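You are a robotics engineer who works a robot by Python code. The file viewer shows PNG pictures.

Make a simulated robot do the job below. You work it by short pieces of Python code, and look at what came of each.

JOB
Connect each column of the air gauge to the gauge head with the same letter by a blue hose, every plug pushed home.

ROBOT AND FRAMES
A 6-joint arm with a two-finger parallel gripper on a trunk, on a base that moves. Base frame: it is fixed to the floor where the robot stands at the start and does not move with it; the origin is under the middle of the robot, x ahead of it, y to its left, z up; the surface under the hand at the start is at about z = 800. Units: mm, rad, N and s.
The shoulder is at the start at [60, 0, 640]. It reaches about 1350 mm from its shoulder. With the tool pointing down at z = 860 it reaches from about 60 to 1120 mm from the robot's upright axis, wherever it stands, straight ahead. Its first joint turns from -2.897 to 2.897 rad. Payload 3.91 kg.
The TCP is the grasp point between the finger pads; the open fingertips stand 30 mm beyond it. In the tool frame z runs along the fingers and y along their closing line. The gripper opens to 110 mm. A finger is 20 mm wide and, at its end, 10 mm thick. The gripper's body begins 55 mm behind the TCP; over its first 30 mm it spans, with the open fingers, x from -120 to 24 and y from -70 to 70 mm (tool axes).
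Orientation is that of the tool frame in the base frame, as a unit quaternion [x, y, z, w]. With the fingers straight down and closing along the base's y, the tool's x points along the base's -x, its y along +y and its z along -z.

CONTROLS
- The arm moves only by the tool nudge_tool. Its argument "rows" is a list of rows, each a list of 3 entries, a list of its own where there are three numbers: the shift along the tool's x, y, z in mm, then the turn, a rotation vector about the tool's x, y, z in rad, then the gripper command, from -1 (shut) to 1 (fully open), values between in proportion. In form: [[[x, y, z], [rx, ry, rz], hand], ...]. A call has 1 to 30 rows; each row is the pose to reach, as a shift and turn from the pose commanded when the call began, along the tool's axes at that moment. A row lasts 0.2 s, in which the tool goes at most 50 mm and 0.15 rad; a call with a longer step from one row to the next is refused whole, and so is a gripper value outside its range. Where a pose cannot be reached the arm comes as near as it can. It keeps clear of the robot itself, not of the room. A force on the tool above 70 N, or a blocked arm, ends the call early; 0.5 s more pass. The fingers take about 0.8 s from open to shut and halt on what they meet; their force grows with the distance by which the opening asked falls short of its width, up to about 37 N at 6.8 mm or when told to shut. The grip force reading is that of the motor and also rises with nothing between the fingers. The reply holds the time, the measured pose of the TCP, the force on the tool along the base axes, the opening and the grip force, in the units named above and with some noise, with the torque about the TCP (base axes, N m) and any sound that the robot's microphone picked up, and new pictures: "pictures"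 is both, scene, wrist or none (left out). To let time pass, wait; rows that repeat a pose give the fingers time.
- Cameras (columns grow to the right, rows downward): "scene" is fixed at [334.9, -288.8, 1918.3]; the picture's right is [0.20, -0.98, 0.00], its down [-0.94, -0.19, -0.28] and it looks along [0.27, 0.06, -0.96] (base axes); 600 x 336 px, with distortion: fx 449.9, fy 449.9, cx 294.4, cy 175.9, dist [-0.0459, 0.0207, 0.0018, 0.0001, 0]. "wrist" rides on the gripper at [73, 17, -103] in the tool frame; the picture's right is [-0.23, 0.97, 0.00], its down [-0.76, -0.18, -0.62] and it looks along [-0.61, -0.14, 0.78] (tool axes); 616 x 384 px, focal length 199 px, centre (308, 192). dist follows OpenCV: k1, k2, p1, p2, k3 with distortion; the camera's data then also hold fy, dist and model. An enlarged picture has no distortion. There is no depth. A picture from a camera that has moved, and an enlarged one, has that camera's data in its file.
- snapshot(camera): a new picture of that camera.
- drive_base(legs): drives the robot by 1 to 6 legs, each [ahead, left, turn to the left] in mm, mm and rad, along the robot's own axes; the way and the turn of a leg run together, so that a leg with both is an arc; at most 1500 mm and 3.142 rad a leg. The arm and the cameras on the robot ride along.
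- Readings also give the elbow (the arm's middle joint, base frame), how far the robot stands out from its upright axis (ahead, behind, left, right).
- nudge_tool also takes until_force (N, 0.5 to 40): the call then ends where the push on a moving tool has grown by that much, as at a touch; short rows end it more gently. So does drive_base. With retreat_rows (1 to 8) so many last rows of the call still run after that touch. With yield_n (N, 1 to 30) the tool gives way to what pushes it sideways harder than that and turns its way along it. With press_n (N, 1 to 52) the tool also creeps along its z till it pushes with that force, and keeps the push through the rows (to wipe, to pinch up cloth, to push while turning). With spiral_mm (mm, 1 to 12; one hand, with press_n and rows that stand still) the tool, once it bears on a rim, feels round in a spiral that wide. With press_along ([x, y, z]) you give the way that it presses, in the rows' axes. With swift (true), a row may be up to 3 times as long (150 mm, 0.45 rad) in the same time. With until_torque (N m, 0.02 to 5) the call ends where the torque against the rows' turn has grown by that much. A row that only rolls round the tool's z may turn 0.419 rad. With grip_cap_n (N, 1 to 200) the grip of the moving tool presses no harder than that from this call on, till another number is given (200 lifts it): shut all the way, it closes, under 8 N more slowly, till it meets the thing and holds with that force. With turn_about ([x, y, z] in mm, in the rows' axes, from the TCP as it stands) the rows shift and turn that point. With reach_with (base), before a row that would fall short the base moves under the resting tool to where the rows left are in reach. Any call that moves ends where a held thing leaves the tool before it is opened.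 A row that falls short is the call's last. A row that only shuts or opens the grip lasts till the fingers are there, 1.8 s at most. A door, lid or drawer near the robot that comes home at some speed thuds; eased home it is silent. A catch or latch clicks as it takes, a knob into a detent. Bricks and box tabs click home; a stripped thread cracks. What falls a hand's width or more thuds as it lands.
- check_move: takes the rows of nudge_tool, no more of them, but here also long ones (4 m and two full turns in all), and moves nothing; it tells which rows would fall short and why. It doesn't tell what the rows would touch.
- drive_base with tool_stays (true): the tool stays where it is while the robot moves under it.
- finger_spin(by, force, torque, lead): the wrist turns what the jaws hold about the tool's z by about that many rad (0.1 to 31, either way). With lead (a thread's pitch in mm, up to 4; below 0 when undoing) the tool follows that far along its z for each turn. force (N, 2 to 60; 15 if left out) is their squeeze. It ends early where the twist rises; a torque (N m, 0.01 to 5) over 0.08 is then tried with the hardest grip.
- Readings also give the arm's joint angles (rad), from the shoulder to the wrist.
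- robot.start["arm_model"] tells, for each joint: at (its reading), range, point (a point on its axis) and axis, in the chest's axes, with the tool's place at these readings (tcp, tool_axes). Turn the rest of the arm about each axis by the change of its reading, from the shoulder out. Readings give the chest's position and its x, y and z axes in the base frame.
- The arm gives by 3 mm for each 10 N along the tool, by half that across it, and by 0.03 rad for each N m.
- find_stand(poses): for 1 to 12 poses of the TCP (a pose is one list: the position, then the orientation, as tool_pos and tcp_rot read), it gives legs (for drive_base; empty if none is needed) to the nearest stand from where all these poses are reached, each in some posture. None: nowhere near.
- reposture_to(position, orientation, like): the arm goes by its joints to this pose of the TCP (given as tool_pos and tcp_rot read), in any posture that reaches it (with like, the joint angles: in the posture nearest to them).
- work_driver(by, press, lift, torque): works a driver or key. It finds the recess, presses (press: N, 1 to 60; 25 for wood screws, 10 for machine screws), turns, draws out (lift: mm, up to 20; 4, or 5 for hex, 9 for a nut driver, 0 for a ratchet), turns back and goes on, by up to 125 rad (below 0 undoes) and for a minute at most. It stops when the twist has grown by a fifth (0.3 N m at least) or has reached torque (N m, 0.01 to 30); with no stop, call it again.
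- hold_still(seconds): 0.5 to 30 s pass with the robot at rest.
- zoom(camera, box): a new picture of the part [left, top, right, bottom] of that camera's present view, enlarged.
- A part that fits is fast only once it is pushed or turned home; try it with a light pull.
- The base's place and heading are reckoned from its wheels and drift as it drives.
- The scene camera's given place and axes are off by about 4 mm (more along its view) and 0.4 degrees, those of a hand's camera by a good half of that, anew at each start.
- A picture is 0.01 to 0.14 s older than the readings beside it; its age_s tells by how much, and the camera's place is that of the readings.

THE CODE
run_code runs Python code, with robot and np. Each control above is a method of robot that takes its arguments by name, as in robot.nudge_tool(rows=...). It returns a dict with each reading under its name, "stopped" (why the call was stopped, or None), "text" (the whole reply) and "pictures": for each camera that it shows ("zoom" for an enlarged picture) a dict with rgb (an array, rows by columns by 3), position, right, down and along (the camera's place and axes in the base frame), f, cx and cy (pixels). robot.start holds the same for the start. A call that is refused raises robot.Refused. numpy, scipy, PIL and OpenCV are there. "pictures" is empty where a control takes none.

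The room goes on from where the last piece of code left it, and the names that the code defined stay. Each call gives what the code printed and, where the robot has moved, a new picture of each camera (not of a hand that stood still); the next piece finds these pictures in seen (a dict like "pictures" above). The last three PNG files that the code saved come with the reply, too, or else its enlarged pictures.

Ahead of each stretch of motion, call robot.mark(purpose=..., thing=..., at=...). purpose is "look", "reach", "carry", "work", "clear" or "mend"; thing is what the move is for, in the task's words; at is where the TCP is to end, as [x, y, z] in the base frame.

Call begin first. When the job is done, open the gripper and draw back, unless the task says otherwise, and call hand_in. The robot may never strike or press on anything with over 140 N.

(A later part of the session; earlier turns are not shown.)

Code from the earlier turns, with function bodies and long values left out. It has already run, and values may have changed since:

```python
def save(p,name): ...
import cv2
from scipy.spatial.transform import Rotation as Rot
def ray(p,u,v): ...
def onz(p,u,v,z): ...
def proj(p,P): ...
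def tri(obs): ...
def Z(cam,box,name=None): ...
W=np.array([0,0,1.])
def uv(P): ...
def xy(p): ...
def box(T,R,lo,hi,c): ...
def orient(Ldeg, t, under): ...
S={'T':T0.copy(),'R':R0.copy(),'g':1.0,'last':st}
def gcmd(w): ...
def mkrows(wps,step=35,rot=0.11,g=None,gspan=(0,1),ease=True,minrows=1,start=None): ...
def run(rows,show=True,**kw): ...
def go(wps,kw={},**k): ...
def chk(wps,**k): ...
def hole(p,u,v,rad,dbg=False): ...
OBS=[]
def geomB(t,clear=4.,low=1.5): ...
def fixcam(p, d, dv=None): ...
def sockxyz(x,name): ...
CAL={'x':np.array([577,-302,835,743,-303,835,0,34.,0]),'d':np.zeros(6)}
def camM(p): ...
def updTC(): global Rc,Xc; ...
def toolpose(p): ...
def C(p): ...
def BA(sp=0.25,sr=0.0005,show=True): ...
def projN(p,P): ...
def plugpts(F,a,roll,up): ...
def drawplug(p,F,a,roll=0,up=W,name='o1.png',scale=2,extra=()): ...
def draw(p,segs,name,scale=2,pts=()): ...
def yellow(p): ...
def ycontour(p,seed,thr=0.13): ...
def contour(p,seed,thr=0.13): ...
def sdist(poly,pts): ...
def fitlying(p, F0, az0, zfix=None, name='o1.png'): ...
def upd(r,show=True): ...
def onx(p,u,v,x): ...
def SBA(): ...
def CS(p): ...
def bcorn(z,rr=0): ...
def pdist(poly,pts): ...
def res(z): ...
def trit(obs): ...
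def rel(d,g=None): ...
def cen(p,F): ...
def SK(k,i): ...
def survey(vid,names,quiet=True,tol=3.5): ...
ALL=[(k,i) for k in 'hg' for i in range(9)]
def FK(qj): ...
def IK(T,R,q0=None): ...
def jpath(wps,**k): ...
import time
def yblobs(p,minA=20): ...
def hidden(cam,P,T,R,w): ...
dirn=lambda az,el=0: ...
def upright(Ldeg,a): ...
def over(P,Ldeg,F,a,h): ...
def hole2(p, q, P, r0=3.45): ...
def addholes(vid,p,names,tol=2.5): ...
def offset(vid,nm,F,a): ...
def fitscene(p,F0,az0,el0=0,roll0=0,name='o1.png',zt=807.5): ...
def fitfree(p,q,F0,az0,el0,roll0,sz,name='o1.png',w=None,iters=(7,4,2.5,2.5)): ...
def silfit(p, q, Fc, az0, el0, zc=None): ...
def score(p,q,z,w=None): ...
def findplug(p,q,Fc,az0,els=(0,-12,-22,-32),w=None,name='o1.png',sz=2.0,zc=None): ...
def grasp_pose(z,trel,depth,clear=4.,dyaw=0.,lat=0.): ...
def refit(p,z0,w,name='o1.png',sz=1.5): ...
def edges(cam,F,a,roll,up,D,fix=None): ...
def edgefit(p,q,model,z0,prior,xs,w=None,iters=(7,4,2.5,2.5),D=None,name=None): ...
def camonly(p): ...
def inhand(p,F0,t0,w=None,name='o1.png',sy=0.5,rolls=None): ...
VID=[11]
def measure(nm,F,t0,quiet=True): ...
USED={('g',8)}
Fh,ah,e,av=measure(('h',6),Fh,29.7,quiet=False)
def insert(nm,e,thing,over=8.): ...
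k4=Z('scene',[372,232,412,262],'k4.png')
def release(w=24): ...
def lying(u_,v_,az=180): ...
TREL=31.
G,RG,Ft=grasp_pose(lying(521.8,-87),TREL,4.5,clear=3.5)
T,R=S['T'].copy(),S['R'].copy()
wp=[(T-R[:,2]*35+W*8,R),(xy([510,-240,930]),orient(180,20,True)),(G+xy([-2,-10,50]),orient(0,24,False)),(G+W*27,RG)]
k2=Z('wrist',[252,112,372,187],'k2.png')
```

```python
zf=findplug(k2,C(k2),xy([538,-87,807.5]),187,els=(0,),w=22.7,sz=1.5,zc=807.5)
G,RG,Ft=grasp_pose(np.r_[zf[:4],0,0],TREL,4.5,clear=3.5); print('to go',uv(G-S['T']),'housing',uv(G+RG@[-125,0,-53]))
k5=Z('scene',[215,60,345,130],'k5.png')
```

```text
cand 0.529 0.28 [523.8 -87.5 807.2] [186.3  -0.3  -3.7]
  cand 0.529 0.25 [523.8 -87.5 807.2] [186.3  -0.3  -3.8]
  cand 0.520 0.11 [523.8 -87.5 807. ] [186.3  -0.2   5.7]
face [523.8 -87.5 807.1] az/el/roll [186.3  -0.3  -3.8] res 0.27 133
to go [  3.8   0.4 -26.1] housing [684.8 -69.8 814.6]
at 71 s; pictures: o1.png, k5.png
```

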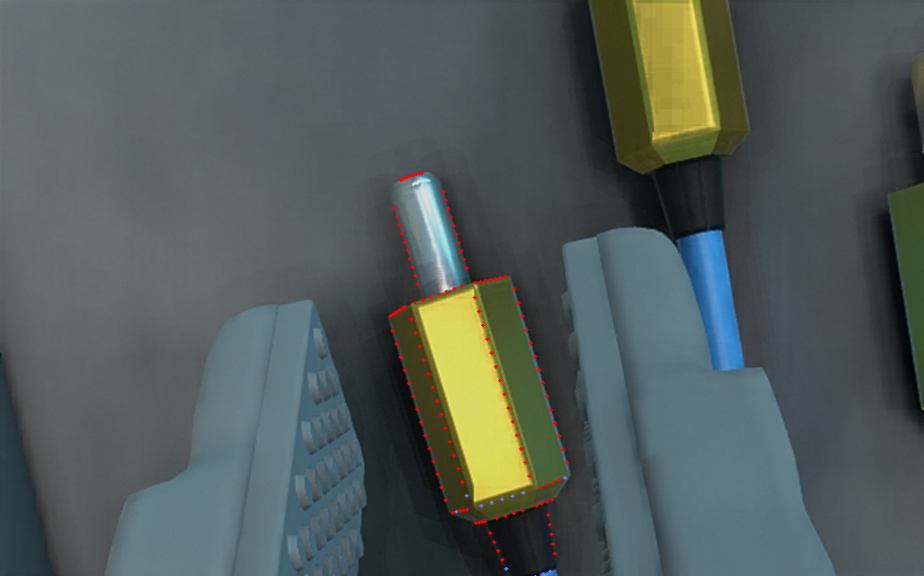

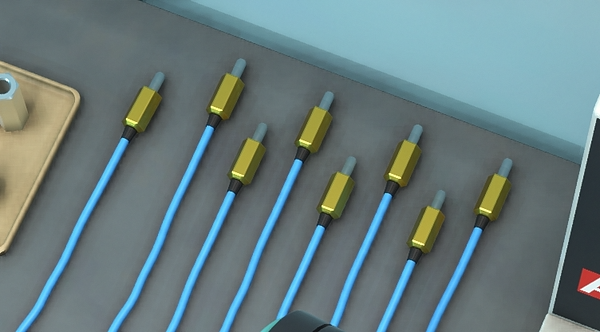

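```python
def take(zf,G,RG,trel,w=19):
    n=max(3,int(np.ceil(np.linalg.norm(G-S['T'])/6)))
    dR=(Rot.from_matrix(S['R']).inv()*Rot.from_matrix(RG)).as_rotvec(); d=G-S['T']; rows=[]
    g=gcmd(w) if w else S['g']
    for i in range(n):
        f=(i+1)/n; fl=min(1,(i+1)/(n*0.5))
        rows.append([(S['R'].T@np.r_[d[:2]*fl,d[2]*f]).round(2).tolist(),(dR*fl).round(5).tolist(),g])
    r=run(rows,until_force=6,pictures='wrist')
    p=Z('wrist',[252,114,372,189]); z=refit(p,zf,r['grip_width'],name='o2.png')
    Fi=S['R'].T@(z[:3]-S['T']); ai=S['R'].T@dirn(z[3],z[4]); t=np.arctan2(ai[2],ai[0])
    cl=(Fi-[10,0,30])@ai; dp=(Fi-[-10,0,30])@[np.sin(t),0,-np.cos(t)]
    print(' before closing: F',Fi,'trel %.1f clear %.1f depth %.1f'%(np.degrees(t),cl,dp))
    if r['stopped'] or abs(Fi[1])>2.5 or cl<0.8 or cl>6.5 or dp<2.5: print('NOT CLOSED'); return None
    adj=(S['R']@ai)*(cl-3.5) if abs(cl-3.5)>1.0 else np.zeros(3)
    r=run([rel(adj,-1)],pictures='wrist')
    p=Z('wrist',[252,114,372,189]); return inhand(p,Fi-S['R'].T@adj,np.degrees(t))
res_=take(zf,G,RG,TREL)
```

```text
t 73.1 uv [553.  -86.6 834.8] (rd [-0.3 -0.7 -0.6] ) F [-0.1 -0.2  0.5] w 19.1 gf 0.1 J [0.337, 0.084, 0.0, 1.972, -0.131, 1.607, -0.223] stop None
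face [525.2 -88.  807. ] az/el/roll [186.4  -2.    0.2] res 0.30 115
 before closing: F [ 9.5  1.7 38.1] trel 33.0 clear 4.0 depth 3.8
t 73.7 uv [552.3 -86.  833.7] (rd [ 0.8 -1.   0.4] ) F [ 0.5 -0.1  1. ] w 13.6 gf 37.1 J [0.337, 0.086, 0.0, 1.97, -0.131, 1.611, -0.223] stop None
F [10.35 -0.06 37.32] pitch/yaw/roll [31.16  0.32 -3.67] clear 4.1 depth 4.3 tip [22.33  0.02 44.56] spread [1.06 0.16 1.45] res 0.17 106
at 74 s; pictures: scene, wrist, o2.png, o1.png
```

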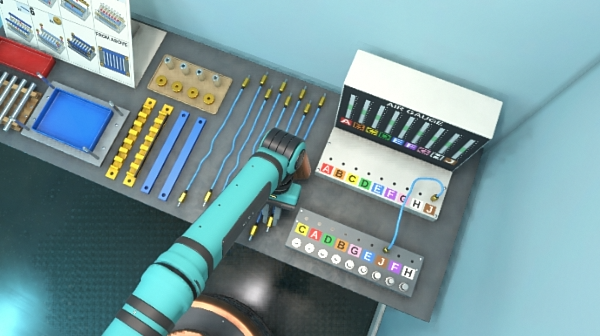

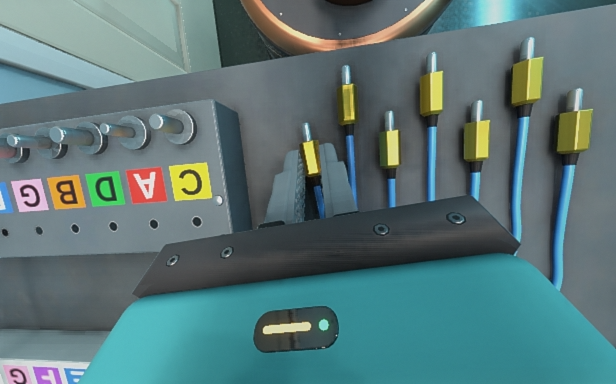

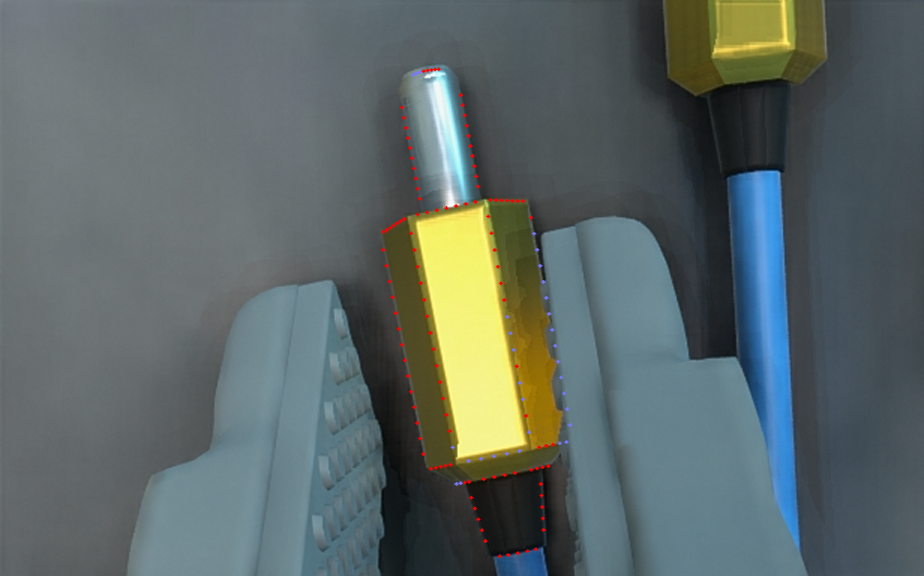

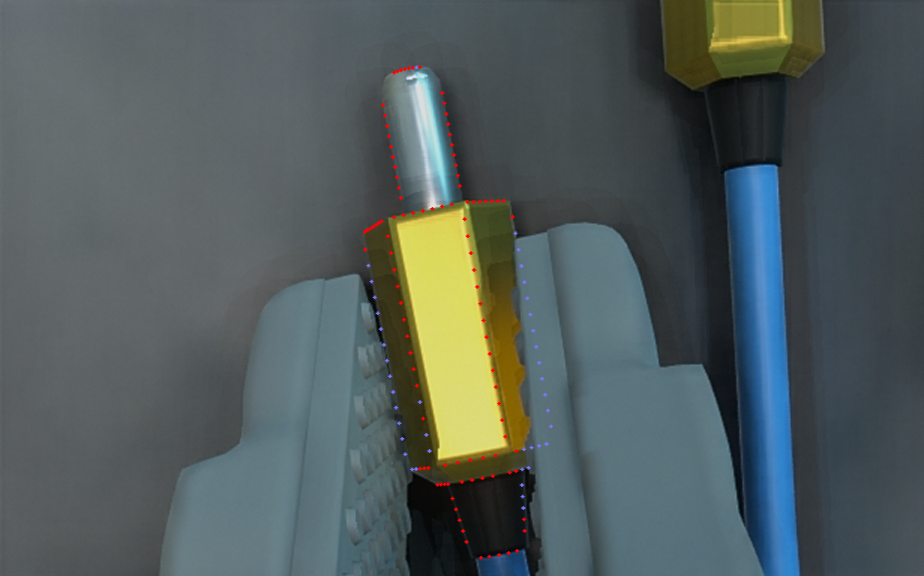

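```python
Fh,ah,zh=res_
robot.mark(purpose='carry',thing='second blue hose to column H',at=(SK('g',7)+[0,0,30]).tolist())
T,R=S['T'].copy(),S['R'].copy()
wp=[(T+xy([-3,-2,40]),R),(xy([485,-105,975]),orient(3,12,False)),(xy([420,-135,1052]),orient(183,12,True)),(xy([470,-235,1025]),orient(200,14,True)),(xy([585,-305,985]),orient(205,16,True))]
jpath(wp,step=28,rot=0.12)
r=go(wp,step=28,rot=0.12,kw=dict(pictures='both'))
k3=Z('scene',[270,130,460,270],'k3.png')
```

```text
n 21 min [ 0.34 -0.41  1.76 -0.13  1.26 -1.12] max [ 0.84  0.09  1.97  0.25  1.7  -0.23] maxstep [0.06 0.07 0.03 0.05 0.06 0.14]
t 78.5 uv [ 585.3 -305.1  984.6] (rd [-1.3  0.7 -0. ] ) F [-0.6 -0.6 -0.5] w 13.6 gf 36.8 J [0.82, -0.023, 0.0, 1.77, 0.258, 1.258, -1.119] stop None
  rows 21 err [ 0.3 -0.1 -0.4] mrad [ 1.6 -3.6 -6.8]
at 78 s; pictures: scene, wrist, k3.png
```

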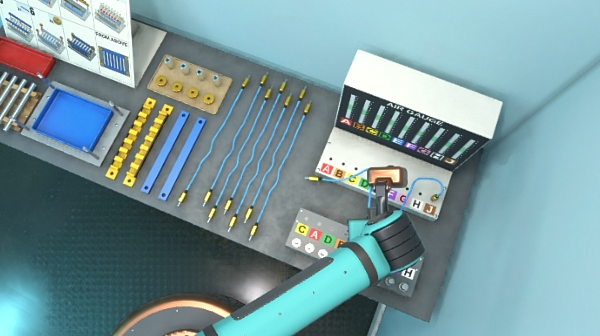

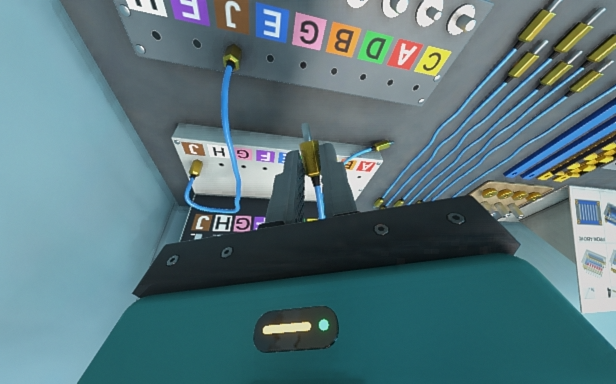

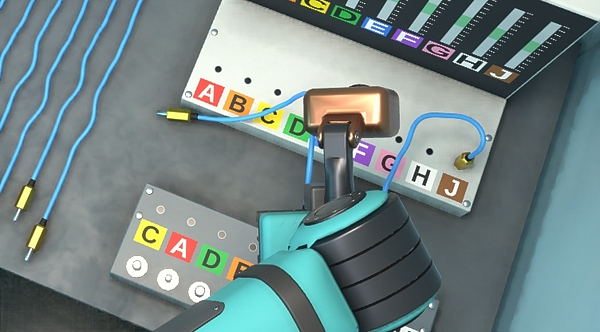

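```python
k1=Z('scene',[295,160,340,195],'k1.png')
zs=findplug(k1,CS(k1),onz(CS(k3),178,116,811),97,name=None,sz=0.5)
k2=Z('wrist',[150,30,330,230],'k2.png')
def blue(p):
    im=cv2.GaussianBlur(p['rgb'].astype(np.float32),(0,0),0.7); r,g,b=im[...,0],im[...,1],im[...,2]
    return (b-r>70)&(g-r>35)&(b>120)
k6=Z('scene',[375,165,455,260],'k6.png')
```

```text
cand 0.492 0.33 [ 680.7 -137.1  809.3] [100.7 -20.8  34.7]
  cand 0.492 0.33 [ 680.7 -137.1  809.3] [100.7 -20.8 -25.3]
  cand 0.491 0.35 [ 680.3 -137.2  811. ] [100.7 -21.   34.7]
face [ 680.7 -137.1  809.2] az/el/roll [100.8 -20.8  34.7] res 0.28 145
at 78 s; pictures: k1.png, k2.png, k6.png
```

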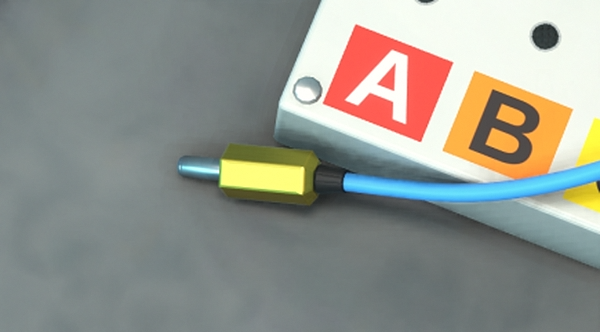

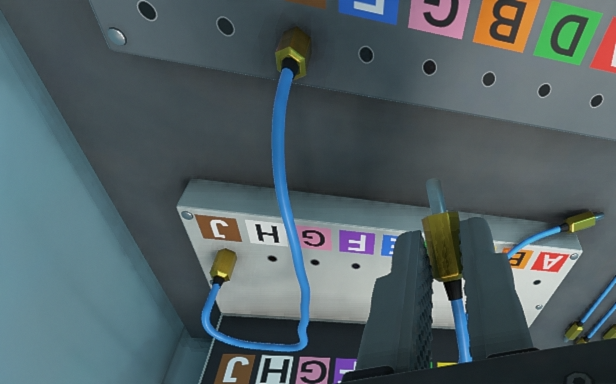

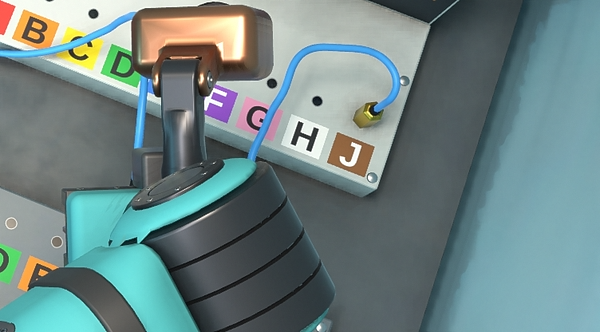

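```python
from scipy.optimize import minimize
NS=12; LH=313.; ls=LH/NS
BOXES=[(np.array([-1e4,-1e4,0]),np.array([1e4,1e4,801.])),(np.array([695.5,-465,0]),np.array([930,-145,834.7])),(np.array([494,-465,0]),np.array([595,-145,834.7])),(np.array([825,-465,0]),np.array([915,-145,1072.]))]
LO=np.array([b[0] for b in BOXES])[:,None]; HI=np.array([b[1] for b in BOXES])[:,None]
# sample points as linear maps of the NS+1 direction vectors
def lin(s):
    L=np.r_[[ls]*NS,48.]; c=np.r_[0,np.cumsum(L)[:-1]]; return np.clip(s-c,0,L)
SS=np.r_[np.arange(1,2*NS+1)*ls/2,LH+10,LH+22,LH+33,LH+46]; RAD=np.r_[[2.5]*(2*NS),6.8,6.8,6.8,2.8]; AL=np.array([lin(s) for s in SS])
class Rod:
    def __init__(s,lam=30.,wh=0.4,mu=0.5):
        s.EI=lam**2; s.mu=mu; s.gw=wh*np.mean([lin(x) for x in (np.arange(NS)+.5)*ls],0)+lin(LH+23); s.kc=3.
    def init(s,p0,d0): s.D=np.tile(d0,(NS+1,1)).astype(float); s.P=p0+AL@s.D; s.Fn=np.zeros(len(SS)); s.Nn=np.tile(W,(len(SS),1)); s.p0=p0; s.d0=d0; s.step(p0,d0); return s
    def copy(s):
        import copy; return copy.deepcopy(s)
    def contact(s,P):
        cl=np.clip(P[None],LO,HI); d=P[None]-cl; dist=np.linalg.norm(d,axis=2); n=d/np.maximum(dist,1e-9)[...,None]
        ins=dist<1e-9
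        if ins.any():
            for b,i in zip(*np.nonzero(ins)):
                g=np.r_[P[i]-LO[b,0],HI[b,0]-P[i]]; k=g.argmin(); dist[b,i]=-g[k]; n[b,i]=0; n[b,i,k%3]=1 if k>2 else -1
        pen=np.maximum(RAD-dist,0); return pen,n
    def step(s,p0,d0):
        Pp=s.P.copy(); kb=np.r_[2,[1]*(NS-1),2]*s.EI/ls
        for it in range(2):
            def E(x):
                X=x.reshape(-1,3); nr=np.linalg.norm(X,axis=1)[:,None]; D=X/nr; P=p0+AL@D
                df=np.diff(np.vstack([d0,D]),axis=0); e=.5*(kb*(df**2).sum(1)).sum()+s.gw@D[:,2]
                G=kb[:,None]*df; G[:-1]-=G[1:].copy(); G[:,2]+=s.gw
                pen,n=s.contact(P); e+=.5*s.kc*(pen**2).sum(); GP=-s.kc*(pen[...,None]*n).sum(0)
                dp=P-Pp; dp=dp-s.Nn*(dp*s.Nn).sum(1)[:,None]; m=np.sqrt((dp**2).sum(1)+.05**2); e+=s.mu*s.Fn@m; GP+=s.mu*(s.Fn/m)[:,None]*dp
                G=G+AL.T@GP; G=(G-D*(G*D).sum(1)[:,None])/nr
                return e+50*((nr-1)**2).sum(),(G+100*(nr-1)*D).ravel()
            if it==0:
                # start from the old shape, shifted back so that the free end stays
                X0=s.D-np.r_[[1/LH]*NS,0][:,None]*(p0-s.p0)
            else: X0=s.D
            r=minimize(E,X0.ravel(),jac=True,method='L-BFGS-B',options=dict(maxiter=300,maxcor=40,ftol=1e-10))
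            X=r.x.reshape(-1,3); s.D=X/np.linalg.norm(X,axis=1)[:,None]; s.P=p0+AL@s.D
            pen,n=s.contact(s.P); f=s.kc*(pen[...,None]*n).sum(0); fn=np.linalg.norm(f,axis=1); s.Fn=.5*(fn+s.Fn) if it==0 else fn; s.Nn=np.where(fn[:,None]>0,f/np.maximum(fn,1e-9)[:,None],s.Nn)
        s.p0,s.d0=p0,d0
    def plug(s):
        a=s.D[-1]; F=s.p0+lin(LH+34)@s.D; return np.r_[F,np.degrees(np.arctan2(a[1],a[0])),np.degrees(np.arcsin(a[2]))]
def boot(T,R,F,a): return uv(T+R@(F-34*a)),uv(-R@a)
def simulate(rod,start,wps,F,a,sub=3,show=False):
    rows=mkrows(wps,start=start,step=25,rot=0.12,ease=False); Ts,Rs=start; pr=[np.zeros(3),np.zeros(3)]
    for k,rw in enumerate(rows):
        for f in (np.arange(sub)+1)/sub:
            rod.step(*boot(Ts+Rs@(pr[0]*(1-f)+f*np.array(rw[0])),Rs@Rot.from_rotvec(pr[1]*(1-f)+f*np.array(rw[1])).as_matrix(),F,a))
        pr=[np.array(rw[0]),np.array(rw[1])]
        if show and k%2==1: print('   ',rod.p0.round(),rod.plug().round())
    return rod
a35=np.array([np.cos(.61),0,np.sin(.61)]); F35=np.array([9,0,39.6])
st9=(xy([517,-114,834]),orient(0,35,False))
wp9=[(xy([515,-113,875]),orient(0,35,False)),(xy([485,-108,980]),orient(0,15,False)),(xy([475.6,-104.4,1071.3]),orient(180,15,True))]
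st8=(T,R); wp8=wp
t0=time.time()
for lam,wh,mu in [(30,.4,.5),(40,.4,.5),(30,.4,.2),(40,1.,.5)]:
    rod=Rod(lam,wh,mu).init(*boot(*st9,F35,a35)); simulate(rod,st9,wp9,F35,a35); a_=rod.plug()
    rod=Rod(lam,wh,mu).init(*boot(st8[0],orient(0,31,False),Fh,ah)); simulate(rod,st8,wp8,Fh,ah,show=(lam==30 and mu==.5)); print(lam,wh,mu,'pose4',a_.round(),'now',rod.plug().round(),round(time.time()-t0))
```

```text
[554. -88. 856.] [895. -88. 808.  -1.   0.]
    [533. -94. 900.] [863. -88. 810.   0.   0.]
    [ 505. -102.  942.] [817. -89. 807.   2.  -3.]
    [ 475. -114.  989.] [758. -93. 807.   5. -17.]
    [ 445. -129. 1032.] [ 686. -101.  808.    8.  -21.]
    [ 450. -151. 1034.] [ 678. -104.  808.   13.  -19.]
    [ 474. -199. 1021.] [ 678. -104.  807.   32.  -11.]
    [ 500. -238. 1006.] [ 678. -103.  807.   51.   -1.]
    [ 536. -266.  993.] [ 677. -103.  808.   67.   -0.]
    [ 581. -287.  979.] [ 676. -103.  808.   85.   -0.]
30 0.4 0.5 pose4 [ 715. -111.  810.   -2.  -33.] now [ 674. -103.  808.   95.   -0.] 5
40 0.4 0.5 pose4 [ 710. -110.  812.   -2.  -45.] now [ 679. -110.  807.  101.  -14.] 10
30 0.4 0.2 pose4 [ 704. -110.  809.   -2.  -28.] now [ 666. -103.  808.  104.   -0.] 15
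40 1.0 0.5 pose4 [ 712. -111.  810.   -2.  -33.] now [ 665. -100.  808.   98.    0.] 19
at 78 s; pictures: none, as the robot has not moved
```

```python
stH=(xy([633,-212,1130]),orient(260,15,True))
wpH=[(xy([635,-232,1095]),orient(261,13,True)),(xy([642,-300,1035]),orient(262,10,True)),(xy([655,-385,965]),orient(258,10,True))]
wpJ=[(xy([665,-392,945]),orient(200,35,True)),(xy([705,-419,906]),orient(156,54,True)),(xy([717,-427,886]),orient(150,57,True)),(xy([717,-427,863]),orient(150,57,True))]
def hang(par,stp,F,a):
    rod=Rod(*par); p0,d0=boot(*stp,F,a); rod.init(p0+W*200,d0)
    for _ in range(3): rod.step(p0+W*200,d0)
    for h in np.linspace(200,0,21): rod.step(p0+W*h,d0)
    return rod
t0=time.time()
for par in [(40,.3,.2),(50,.3,.2),(50,.3,.5),(60,.6,.3),(60,.3,.5),(50,1.,.2),(75,.6,.5)]:
    rod=Rod(*par).init(*boot(*st9,F35,a35)); simulate(rod,st9,wp9,F35,a35,sub=2); a_=rod.plug()
    rod=hang(par,stH,F35,a35); b_=rod.plug(); simulate(rod,stH,wpH,F35,a35,sub=2); c_=rod.plug(); simulate(rod,wpH[-1],wpJ,F35,a35,sub=2); d_=rod.plug()
    rod=Rod(*par).init(*boot(st8[0],orient(0,31,False),Fh,ah)); simulate(rod,st8,wp8,Fh,ah,sub=2)
    print(par,a_.round(),b_.round(),c_.round(),d_.round(),rod.plug().round(),round(time.time()-t0))
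print('seen  [692 -111 815 0 -57] [645 -135 ~825] [~636 -100] [667 -177 808 111 -24] [681 -137 809 101 -21]')
```

```text
(40, 0.3, 0.2) [ 702. -110.  813.   -2.  -49.] [ 648. -124.  816. -100.  -87.] [ 657. -128.  809.  147.  -26.] [ 661. -155.  807.  104.  -12.] [ 681. -114.  807.   98.  -14.] 5
(50, 0.3, 0.2) [ 692. -109.  814.   -2.  -62.] [ 651. -108.  822.   80.  -90.] [ 658. -111.  807.  130.  -19.] [ 676. -158.  807.  101.  -19.] [ 673. -110.  807.  110.  -19.] 9
(50, 0.3, 0.5) [ 699. -109.  814.   -2.  -58.] [ 651. -108.  822.   80.  -90.] [ 659. -115.  809.  136.  -26.] [ 666. -154.  807.  104.  -18.] [ 683. -114.  809.  104.  -26.] 14
(60, 0.6, 0.3) [ 693. -109.  814.   -2.  -62.] [653. -98. 828.  80. -89.] [ 660. -111.  809.  133.  -26.] [ 676. -156.  807.  101.  -19.] [ 680. -115.  809.  108.  -26.] 19
(60, 0.3, 0.5) [ 688. -109.  815.   -2.  -67.] [655. -90. 835.  80. -89.] [ 660. -103.  811.  124.  -40.] [ 678. -158.  809.  101.  -25.] [ 679. -113.  810.  133.  -36.] 23
(50, 1.0, 0.2) [ 705. -110.  812.   -2.  -43.] [ 649. -122.  816. -100.  -88.] [ 659. -109.  809.  137.  -27.] [ 675. -148.  808.   98.   -0.] [ 674. -108.  808.  100.   -0.] 28
(75, 0.6, 0.5) [ 681. -108.  815.   -2.  -71.] [658. -72. 846.  80. -88.] [660. -91. 812. 112. -43.] [ 685. -161.  810.   99.  -30.] [ 674. -114.  811.  137.  -39.] 31
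seen  [692 -111 815 0 -57] [645 -135 ~825] [~636 -100] [667 -177 808 111 -24] [681 -137 809 101 -21]
at 78 s; pictures: none, as the robot has not moved
```

```python
def setLH(L):
    global LH,ls,SS,AL
    LH=L; ls=L/NS; SS=np.r_[np.arange(1,2*NS+1)*ls/2,LH+10,LH+22,LH+33,LH+46]; AL=np.array([lin(s) for s in SS])
for L,par in [(300,(40,.3,.2)),(300,(45,.3,.4)),(292,(38,.3,.3)),(300,(45,.3,.1))]:
    setLH(L)
    rod=Rod(*par).init(*boot(*st9,F35,a35)); simulate(rod,st9,wp9,F35,a35,sub=2); a_=rod.plug()
    rod=hang(par,stH,F35,a35); b_=rod.plug(); simulate(rod,stH,wpH,F35,a35,sub=2); c_=rod.plug(); simulate(rod,wpH[-1],wpJ,F35,a35,sub=2); d_=rod.plug()
    rod=Rod(*par).init(*boot(st8[0],orient(0,31,False),Fh,ah)); simulate(rod,st8,wp8,Fh,ah,sub=2)
    print(L,par,a_.round(),b_.round(),c_.round(),d_.round(),rod.plug().round())
# true lengths and J's arch
print([ (uv(onz(CS(k5),*a,807.5))).round() for a in [(502,179),(437,209),(413,144),(155,92)]])
from scipy.spatial import cKDTree
def curve3d(ps,pw,spts,wpts):
    # match clicked scene points to the wrist polyline along epipolar rays
    wl=np.vstack([np.linspace(a,b,30) for a,b in zip(wpts[:-1],wpts[1:])]); tr=cKDTree(wl); out=[]
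    for pt in spts:
        zs_=np.arange(840,1020,1.); P=np.array([onz(CS(ps),*pt,z) for z in zs_]); d,_=tr.query(projN(C(pw),P)); k=d.argmin(); out.append(np.r_[uv(P[k]),d[k]])
    return np.array(out)
print(curve3d(k6,k2,[(378,105),(393,92),(394,70),(370,51),(335,47),(305,52),(288,75),(275,110),(255,155)],np.array([(218,283),(206,315),(212,335),(245,344),(285,348),(302,340),(305,295),(297,250),(283,200),(278,130),(287,75)],float)))
```

```text
300 (40, 0.3, 0.2) [ 681. -109.  814.   -2.  -56.] [ 648. -125.  823.   80.  -90.] [ 657. -131.  809.  141.  -26.] [ 666. -167.  807.  103.  -16.] [ 666. -115.  807.  114.  -17.]
300 (45, 0.3, 0.4) [ 680. -109.  814.   -2.  -60.] [ 650. -116.  829.   80.  -90.] [ 658. -129.  809.  138.  -26.] [ 665. -166.  807.  105.  -17.] [ 668. -115.  807.  118.  -19.]
292 (38, 0.3, 0.3) [ 672. -109.  814.   -2.  -57.] [ 648. -128.  828.   80.  -90.] [ 656. -140.  809.  144.  -26.] [ 662. -172.  807.  105.  -13.] [ 656. -116.  807.  121.  -17.]
300 (45, 0.3, 0.1) [ 670. -108.  814.   -2.  -65.] [ 650. -116.  829.   80.  -90.] [651. -84. 807.  98. -18.] [ 682. -170.  807.   99.  -18.] [ 669. -109.  807.  117.  -19.]
[array([905., -87., 808.]), array([872., -59., 808.]), array([905., -30., 808.]), array([878., 125., 808.])]
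[[ 745.3 -442.   863.     0.1]
 [ 746.8 -441.8  895.     0.1]
 [ 758.8 -436.1  903.     0.1]
 [ 764.5 -416.8  905.     0.5]
 [ 755.5 -392.9  912.     0.2]
 [ 744.1 -375.3  913.     0.1]
 [ 738.6 -376.1  872.     0.1]
 [ 688.6 -364.8  945.     0.3]
 [ 663.4 -366.5  918.     0.1]]
at 78 s; pictures: none, as the robot has not moved
```

```python
setLH(303); PAR=(42,.3,.3)
def setstate(stp,F,a,Fobs,az,el):
    # settle the model with the free plug pinned near the observed pose
    rod=Rod(*PAR); p0,d0=boot(*stp,F,a); ap=np.array([np.cos(np.radians(az))*np.cos(np.radians(el)),np.sin(np.radians(az))*np.cos(np.radians(el)),np.sin(np.radians(el))])
    pe=np.array(Fobs,float)-34*ap; best=None
    for k in np.linspace(50,500,46):
        t=np.linspace(0,1,400)[:,None]; Cv=(2*t**3-3*t**2+1)*p0+(t**3-2*t**2+t)*d0*k+(-2*t**3+3*t**2)*pe+(t**3-t**2)*ap*k
        s=np.r_[0,np.cumsum(np.linalg.norm(np.diff(Cv,axis=0),axis=1))]
        if best is None or abs(s[-1]-LH)<best[0]: best=(abs(s[-1]-LH),Cv,s)
    _,Cv,s=best; N=np.stack([np.interp(np.linspace(0,s[-1],NS+1),s,Cv[:,i]) for i in range(3)],1); D=np.diff(N,axis=0); D/=np.linalg.norm(D,axis=1)[:,None]
    rod.D=np.vstack([D,ap]); rod.P=p0+AL@rod.D; rod.P[-4:]=[pe+ap*x for x in (10,22,33,46)]; rod.Fn=np.zeros(len(SS)); rod.Fn[-2:]=.5; rod.Nn=np.tile(W,(len(SS),1)); rod.p0=p0; rod.d0=d0
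    rod.step(p0,d0); rod.step(p0,d0); return rod
now=(S['T'].copy(),S['R'].copy())
rod0=setstate(now,Fh,ah,(680.7,-137,809),101,-21); print(rod0.plug())
Th,Rh=over(SK('g',7),145,Fh,ah,9); print(uv(Th))
for pos in [(470,-345,1000),(450,-340,1000),(440,-350,1000)]:
    rod=rod0.copy(); w1_=[(xy(pos),orient(220,5,True))]; simulate(rod,now,w1_,Fh,ah,sub=2); a_=rod.plug()
    w2_=[(xy([560,-330,965]),orient(232,10,True)),(xy([650,-310,915]),orient(190,35,True)),(Th+xy([-18,35,12]),orient(152,55,True)),(Th,Rh)]
    simulate(rod,w1_[-1],w2_,Fh,ah,sub=2); print(pos,a_.round(),rod.plug().round())
```

```text
[ 680.6 -136.9  807.2   98.9  -16.3]
[ 719.2 -391.5  886.4]
(470, -345, 1000) [ 672. -137.  808.   49.  -21.] [ 645. -136.  807.  110.  -17.]
(450, -340, 1000) [ 663. -144.  808.   44.  -21.] [ 641. -141.  807.  112.  -17.]
(440, -350, 1000) [ 653. -154.  808.   44.  -21.] [ 635. -152.  807.  118.  -18.]
at 78 s; pictures: none, as the robot has not moved
```

```python
robot.mark(purpose='mend',thing='draw the free plug of hose H clear of the gauge',at=xy([475,-340,1000]).tolist())
wp=[(xy([475,-340,1000]),orient(220,5,True))]
r=go(wp,step=22,kw=dict(pictures='scene'))
k1=Z('scene',[285,155,345,205],'k1.png')
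```

```text
t 80.5 uv [ 474.  -341.  1000.5] (rd [-0.5  1.9 -0.1] ) F [-0.4  0.5 -0.3] w 13.6 gf 36.6 J [0.932, -0.094, 0.0, 1.801, 0.089, 1.422, -1.452] stop None
  rows 7 err [-1.  -1.   0.5] mrad [-0.5  0.1  2.9]
at 81 s; pictures: scene, wrist, k1.png
```

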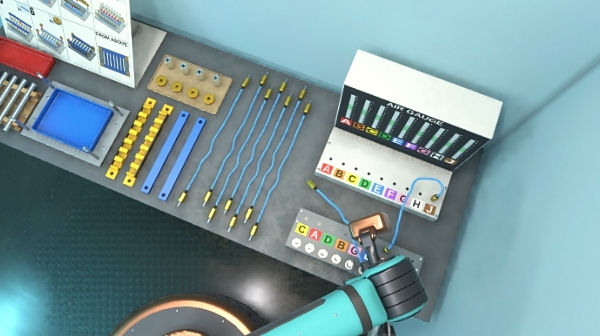

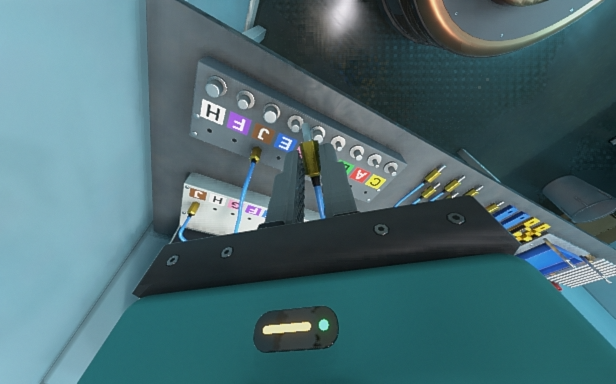

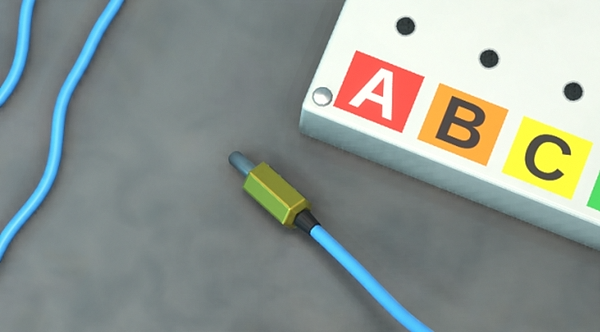

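```python
zs=findplug(k1,CS(k1),onz(CS(k1),275,195,811),50,name=None,sz=0.5)
now=(S['T'].copy(),S['R'].copy())
rod0=setstate(now,Fh,ah,uv(zs[:3]),*np.degrees(zs[3:5])); print(rod0.plug())
wA=[(xy([545,-335,950]),orient(232,5,True)),(xy([640,-300,920]),orient(225,22,True))]
wB=[(xy([680,-335,903]),orient(170,48,True)),(Th,Rh)]
rod=rod0.copy(); simulate(rod,now,wA,Fh,ah,sub=2); print(rod.plug()); simulate(rod,wA[-1],wB,Fh,ah,sub=2); print(rod.plug()); print(rod.P[::2].round())
robot.mark(purpose='carry',thing='second blue hose to column H',at=Th.tolist())
r=go(wA,step=22,kw=dict(pictures='scene'))
k1=Z('scene',[280,140,460,260],'k1.png')
```

```text
cand 0.546 0.24 [ 669.8 -136.9  809.4] [ 65.5 -18.   18. ]
  cand 0.546 0.24 [ 669.8 -136.9  809.4] [ 65.5 -18.   18. ]
  cand 0.545 0.24 [ 669.3 -137.1  811.1] [ 65.4 -18.2  18.1]
face [ 669.9 -136.9  809.3] az/el/roll [ 65.4 -18.   17.3] res 0.23 113
[ 667.9 -135.8  807.4   53.9  -18.6]
[ 668.2 -134.9  807.2  102.5  -12. ]
[ 648.7 -135.2  807.3  108.8  -17.4]
[[ 739. -402.  904.]
 [ 734. -387.  921.]
 [ 726. -364.  927.]
 [ 719. -341.  924.]
 [ 711. -319.  915.]
 [ 704. -298.  903.]
 [ 697. -278.  888.]
 [ 691. -259.  874.]
 [ 684. -240.  859.]
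 [ 677. -220.  845.]
 [ 670. -199.  833.]
 [ 663. -177.  822.]
 [ 656. -157.  814.]
 [ 649. -136.  808.]]
t 83.3 uv [ 639.3 -298.5  918.5] (rd [ 0.1 -0.5  0.2] ) F [-0.4  0.4 -0.2] w 13.6 gf 37.0 J [0.803, 0.091, 0.0, 1.775, 0.407, 1.23, -1.522] stop None
  rows 11 err [-0.7  1.5 -1.5] mrad [ 3.1 -1.4 -0.6]
at 84 s; pictures: scene, wrist, k1.png
```

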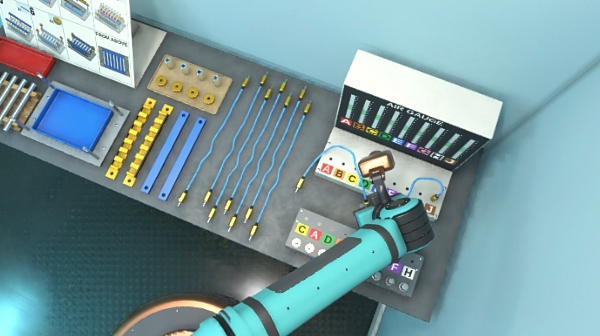

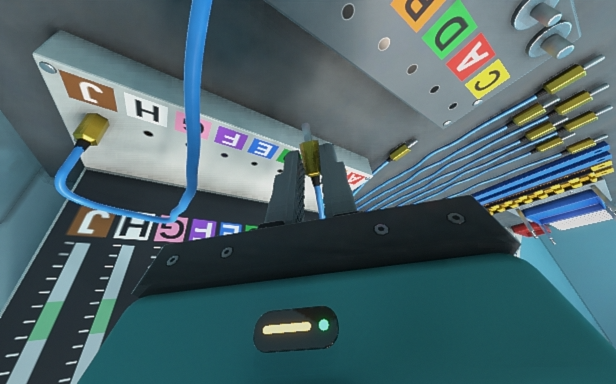

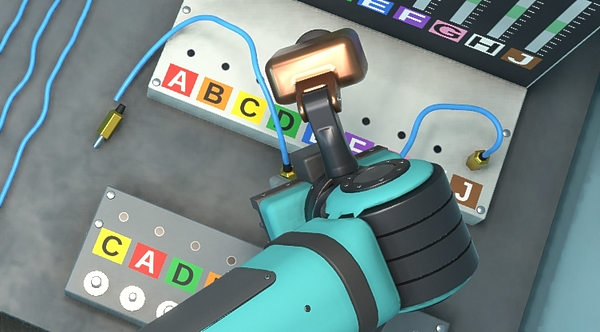

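```python
jpath(wB,step=16,rot=0.12)
r=go(wB,step=16,rot=0.12,kw=dict(pictures='both'))
k1=Z('scene',[280,140,470,270],'k1.png')
Fh,ah,e,av=measure(('g',7),Fh,31.2,quiet=False)
```

```text
n 15 min [ 0.72  0.02  1.78 -1.26  0.06 -1.49] max [0.82 0.1  2.01 0.76 1.2  1.3 ] maxstep [0.02 0.02 0.03 1.04 0.11 1.08]
t 87.2 uv [ 713.2 -383.6  891.7] (rd [ 0.4  1.3 -0.8] ) F [-1.6 -0.1  0.2] w 13.6 gf 36.8 J [0.737, 0.068, 0.0, 2.007, -0.017, 0.063, 0.014] stop None
  rows 15 err [-6.   7.9  5.3] mrad [15.1 21.6 69.9]
('g', 4) off [ 0.2 -0.8] size 0.99 res 0.23 sc 1.87 ok
('g', 5) off [ 0.4 -1.2] size 0.99 res 0.17 sc 1.71 ok
('g', 6) off [ 0.2 -1.4] size 0.99 res 0.11 sc 1.53 ok
('g', 7) off [ 0.4 -1.8] size 1.02 res 0.12 sc 0.39 ok
holes 4
dv [ 0.76  0.71 -0.36] [('g', 4), ('g', 5), ('g', 6), ('g', 7)]
F [10.47 -0.03 37.26] pitch/yaw/roll [31.3   0.09 -0.67] clear 4.2 depth 4.4 tip [22.43 -0.01 44.54] spread [0.   0.   0.01] res 0.28 98
tip-socket uv [-5.08 10.89 13.12] in L,y [9.96 6.66] axis [ -1.27   0.57 -57.28]
at 87 s; pictures: scene, wrist, k1.png, o1.png
```

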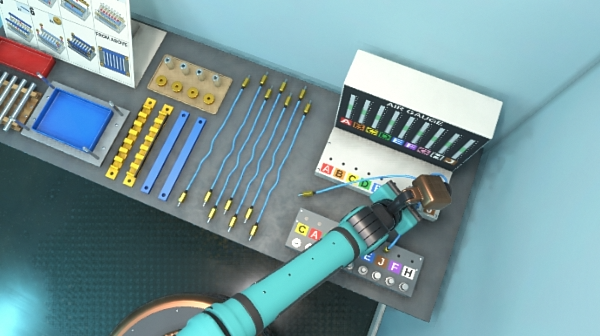

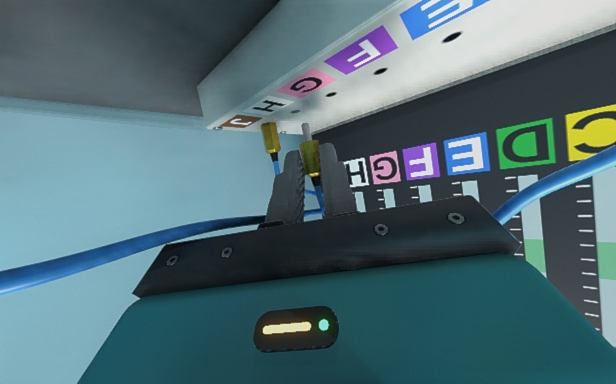

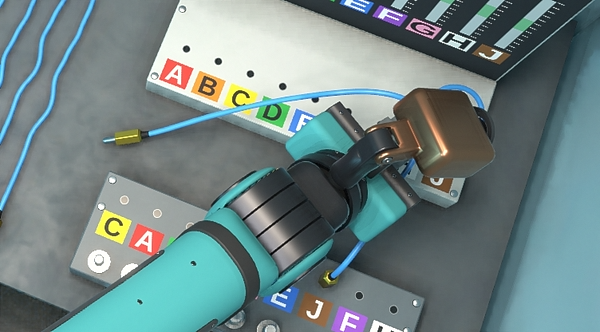

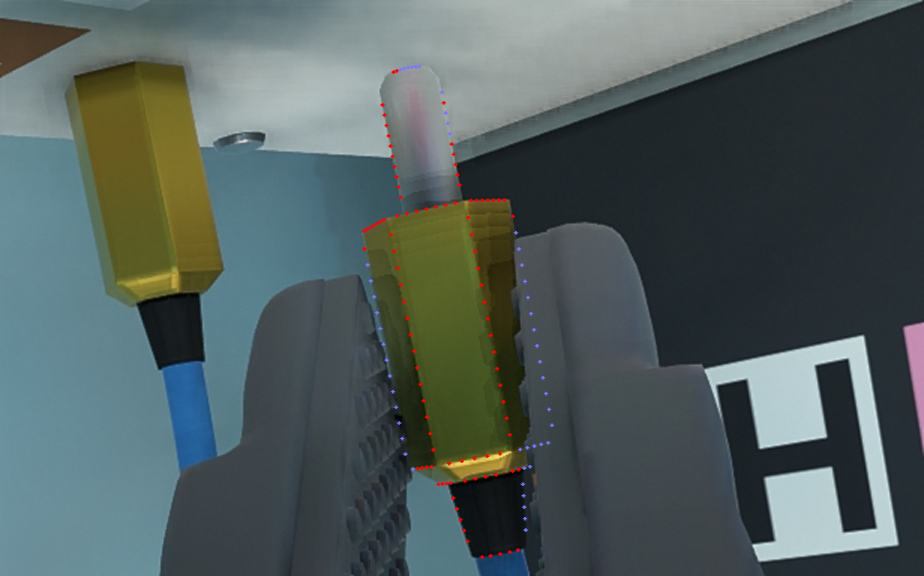

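```python
print(r['text'])
for L in (128,135,140):
    Th,Rh=over(SK('g',7),L,Fh,ah,9); print(L,IK(Th,Rh,[0.74,0.07,0,2,-1,0.2,1]).round(2).tolist(),IK(Th-W*23,Rh,[0.74,0.07,0,2,-1,0.2,1]).round(2).tolist())
Th,Rh=over(SK('g',7),134,Fh,ah,9)
o=jpath([(Th,Rh)],step=3,rot=0.035); print(o[:,3:].round(2).tolist()); chk([(Th,Rh)],step=3,rot=0.035)
```

```text
t: 87.2
tool_pos: [626.2, -513.1, 890.9]
tcp_rot: [0.315, 0.819, -0.175, 0.446]
wrist_force: [-1.6, 0.2, 0.2]
wrist_torque: [-0.03, 0.04, -0.04]
grip_width: 13.6
grasp_force: 36.8
joint angles: [0.737, 0.068, 0.0, 2.007, -0.017, 0.063, 0.014]
elbow: [122.8, -57.3, 1225.5]
out of reach, approached as far as the arm can: row 14 (row 14: the arm can't take that pose from this posture; short by 5.0 mm and 0.035 rad)
joints allow a turn about the tool's z of: [3.142, -3.316]
robot x, y, heading: [-1.0, -0.5, 0.002]
stands out: [660.0, 305.0, 305.0, 570.0]
chest position: [60.7, -0.6, 639.0]
chest axes: [[1.0, 0.0, -0.0027], [0.0, 1.0, 0.0016], [0.0027, -0.0016, 1.0]]
128 [0.63, 0.12, 0.0, 1.96, -1.37, 0.41, 1.61] [0.63, 0.14, 0.0, 1.99, -1.47, 0.4, 1.72]
135 [0.67, 0.11, 0.0, 1.98, -1.39, 0.27, 1.55] [0.67, 0.12, 0.0, 2.01, -1.54, 0.27, 1.7]
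140 [0.69, 0.1, 0.0, 1.99, -1.36, 0.17, 1.46] [0.69, 0.12, 0.0, 2.02, -1.61, 0.17, 1.71]
n 10 min [ 0.66  0.08  1.98 -1.39  0.07  0.25] max [ 0.73  0.11  2.   -0.24  0.29  1.56] maxstep [0.01 0.   0.   0.38 0.03 0.39]
[[-0.24, 0.07, 0.25], [-0.62, 0.07, 0.64], [-0.94, 0.1, 0.98], [-1.12, 0.12, 1.18], [-1.22, 0.15, 1.31], [-1.29, 0.19, 1.4], [-1.33, 0.22, 1.46], [-1.36, 0.25, 1.51], [-1.38, 0.28, 1.54], [-1.39, 0.29, 1.56]]
every row is in reach
at 87 s; pictures: scene, wrist
```

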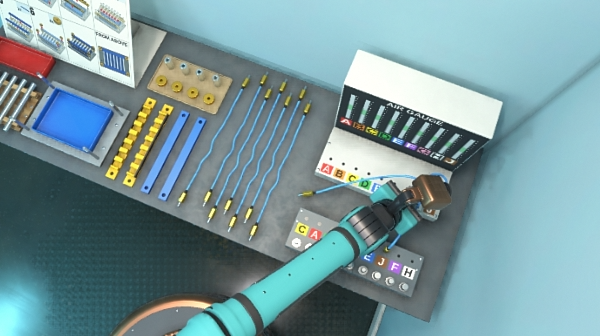

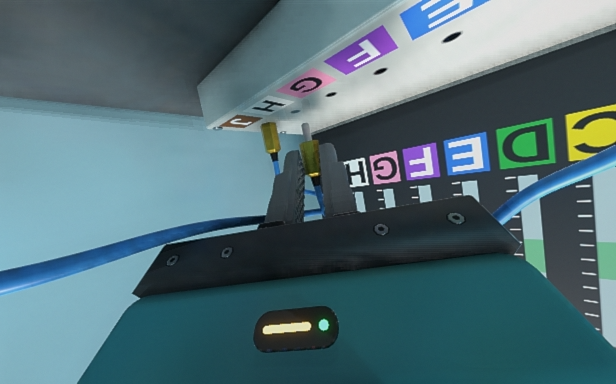

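```python
Th,Rh=over(SK('g',7),134,Fh,ah,10)
r=go([(Th,Rh)],step=3,rot=0.035,kw=dict(pictures='both')); print([l for l in r['text'].split('\n') if 'reach' in l])
k1=Z('scene',[280,140,470,270],'k1.png')
Fh,ah,e,av=measure(('g',7),Fh,31.2)
```

```text
t 89.7 uv [ 724.3 -385.8  886. ] (rd [-1.  -0.7  0.4] ) F [-0.2 -0.  -1.2] w 13.6 gf 36.7 J [0.658, 0.099, 0.0, 1.986, -1.381, 0.298, 1.548] stop None
  rows 10 err [ 1.9  2.2 -1.6] mrad [-3.2  5.9  0.6]
[]
holes 3
dv [-0.85 -0.71  0.84] [('g', 5), ('g', 6), ('g', 7)]
F [10.46 -0.1  37.42] pitch/yaw/roll [30.78  0.12 -0.75] clear 4.2 depth 4.1 tip [22.48 -0.07 44.59] spread [0. 0. 0.] res 0.25 107
tip-socket uv [0.58 1.22 9.34] in L,y [0.47 1.19] axis [ -0.67   0.19 -57.3 ]
at 94 s; pictures: scene, wrist, k1.png, o1.png
```

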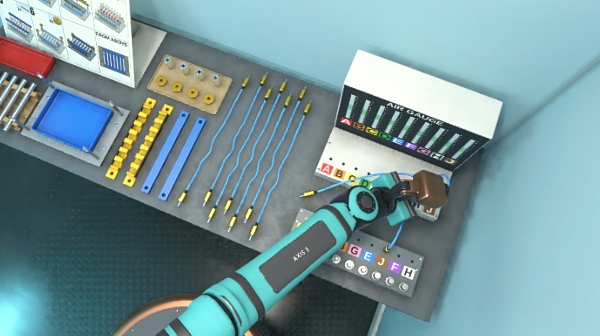

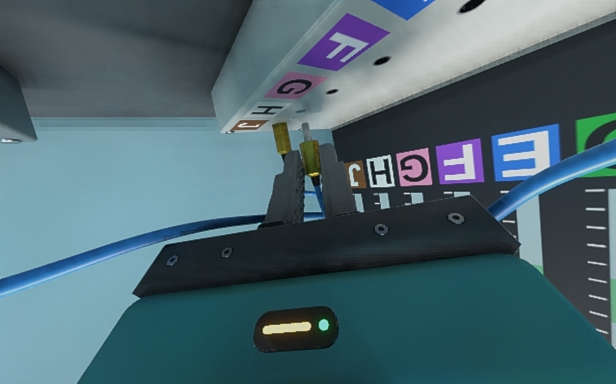

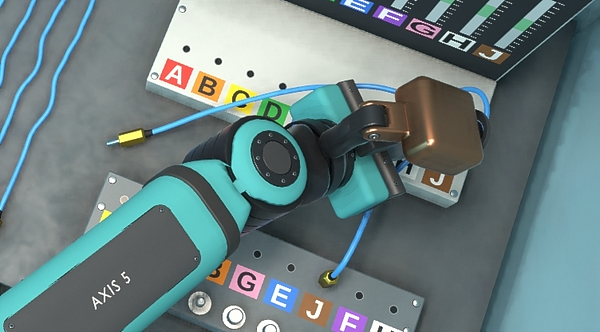

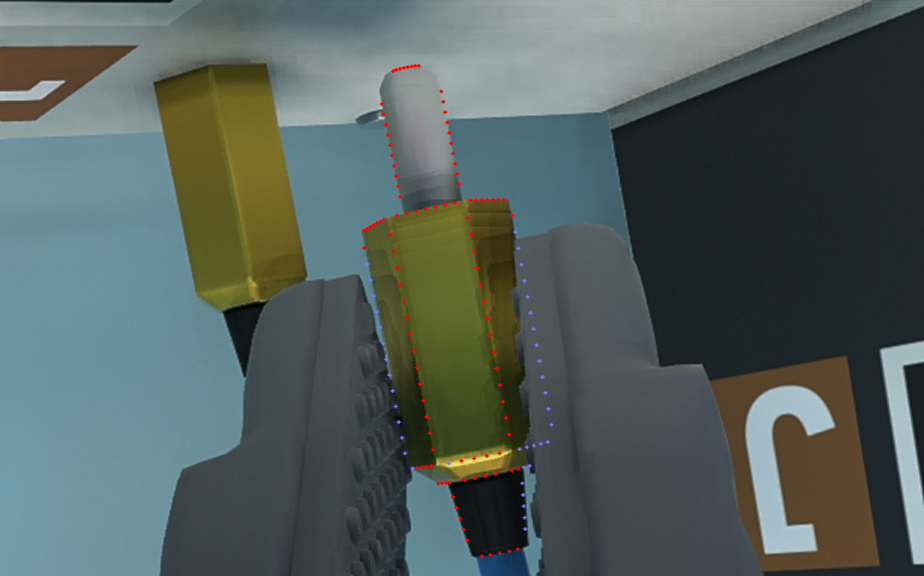

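```python
def insert(nm,e,thing,over=7.):
    robot.mark(purpose='work',thing=thing,at=(S['T']-e-W*14).tolist())
    lat=-np.array([e[0],e[1],0]); T0_=S['T'].copy(); gap=e[2]
    ds=np.linspace(max(2,gap-6),gap+5,5)
    r=run([rel(lat-W*d) for d in ds],until_force=7,pictures='wrist')
    dz=(T0_-S['T'])[2]; print(' entered by %.1f'%(dz-gap))
    if r['stopped'] or dz-gap<1.5: return False
    r=run([rel(-W*d) for d in np.linspace(0,9+over,5)[1:]],until_force=24,pictures='wrist')
    snap='snap' in r['text']; print(' depth %.1f'%((T0_-S['T'])[2]-gap),'snap',snap,[l for l in r['text'].split('\n') if 'heard' in l])
    if not snap: return False
    z1_=S['T'][2]; up=over+3.5
    r=run([rel(W*up*.6),rel(W*up)],pictures='wrist')
    print(' pull %.1f N, rose %.1f'%(-r['wrist_force'][2],S['T'][2]-z1_),[l for l in r['text'].split('\n') if 'heard' in l]); USED.add(nm)
    return True
ok=insert(('g',7),e,'push the plug into the socket of column H')
h3=Z('wrist',[232,112,392,228],'h3.png')
k1=Z('scene',[290,175,335,210],'k1.png')
k3=Z('scene',[370,155,470,260],'k3.png')
zs=findplug(k1,CS(k1),xy([645,-170,811]),125,name=None,sz=0.5)
```

```text
t 95.5 uv [ 723.3 -389.4  874.4] (rd [-1.4  2.6 -1.4] ) F [ 0.4 -0.3  2.8] w 13.6 gf 36.5 J [0.661, 0.108, 0.0, 2.002, -1.475, 0.291, 1.644] stop None
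 entered by 2.2
t 96.7 uv [ 722.7 -388.4  862.2] (rd [-2.4  2.3  0.8] ) F [ 1.   0.1 14. ] w 13.6 gf 37.3 J [0.66, 0.117, 0.0, 2.018, -1.588, 0.293, 1.761] stop None
 depth 14.4 snap True ['heard: snap']
t 97.6 uv [ 723.  -387.8  863. ] (rd [-2.6  1.2  0.5] ) F [ 0.8  0.4 -7. ] w 13.6 gf 37.4 J [0.661, 0.115, 0.0, 2.012, -1.508, 0.286, 1.681] stop None
 pull 7.0 N, rose 0.9 []
  cand 0.541 0.37 [ 634.4 -142.1  809.4] [127.7 -14.5   2.8]
  cand 0.541 0.36 [ 634.4 -142.1  809.4] [127.7 -14.5   2.9]
  cand 0.539 0.39 [ 634.  -142.3  811.1] [127.7 -14.8   2.9]
face [ 634.4 -142.1  809.2] az/el/roll [127.7 -14.5   2.8] res 0.37 145
at 98 s; pictures: scene, wrist, h3.png, k1.png, k3.png
```

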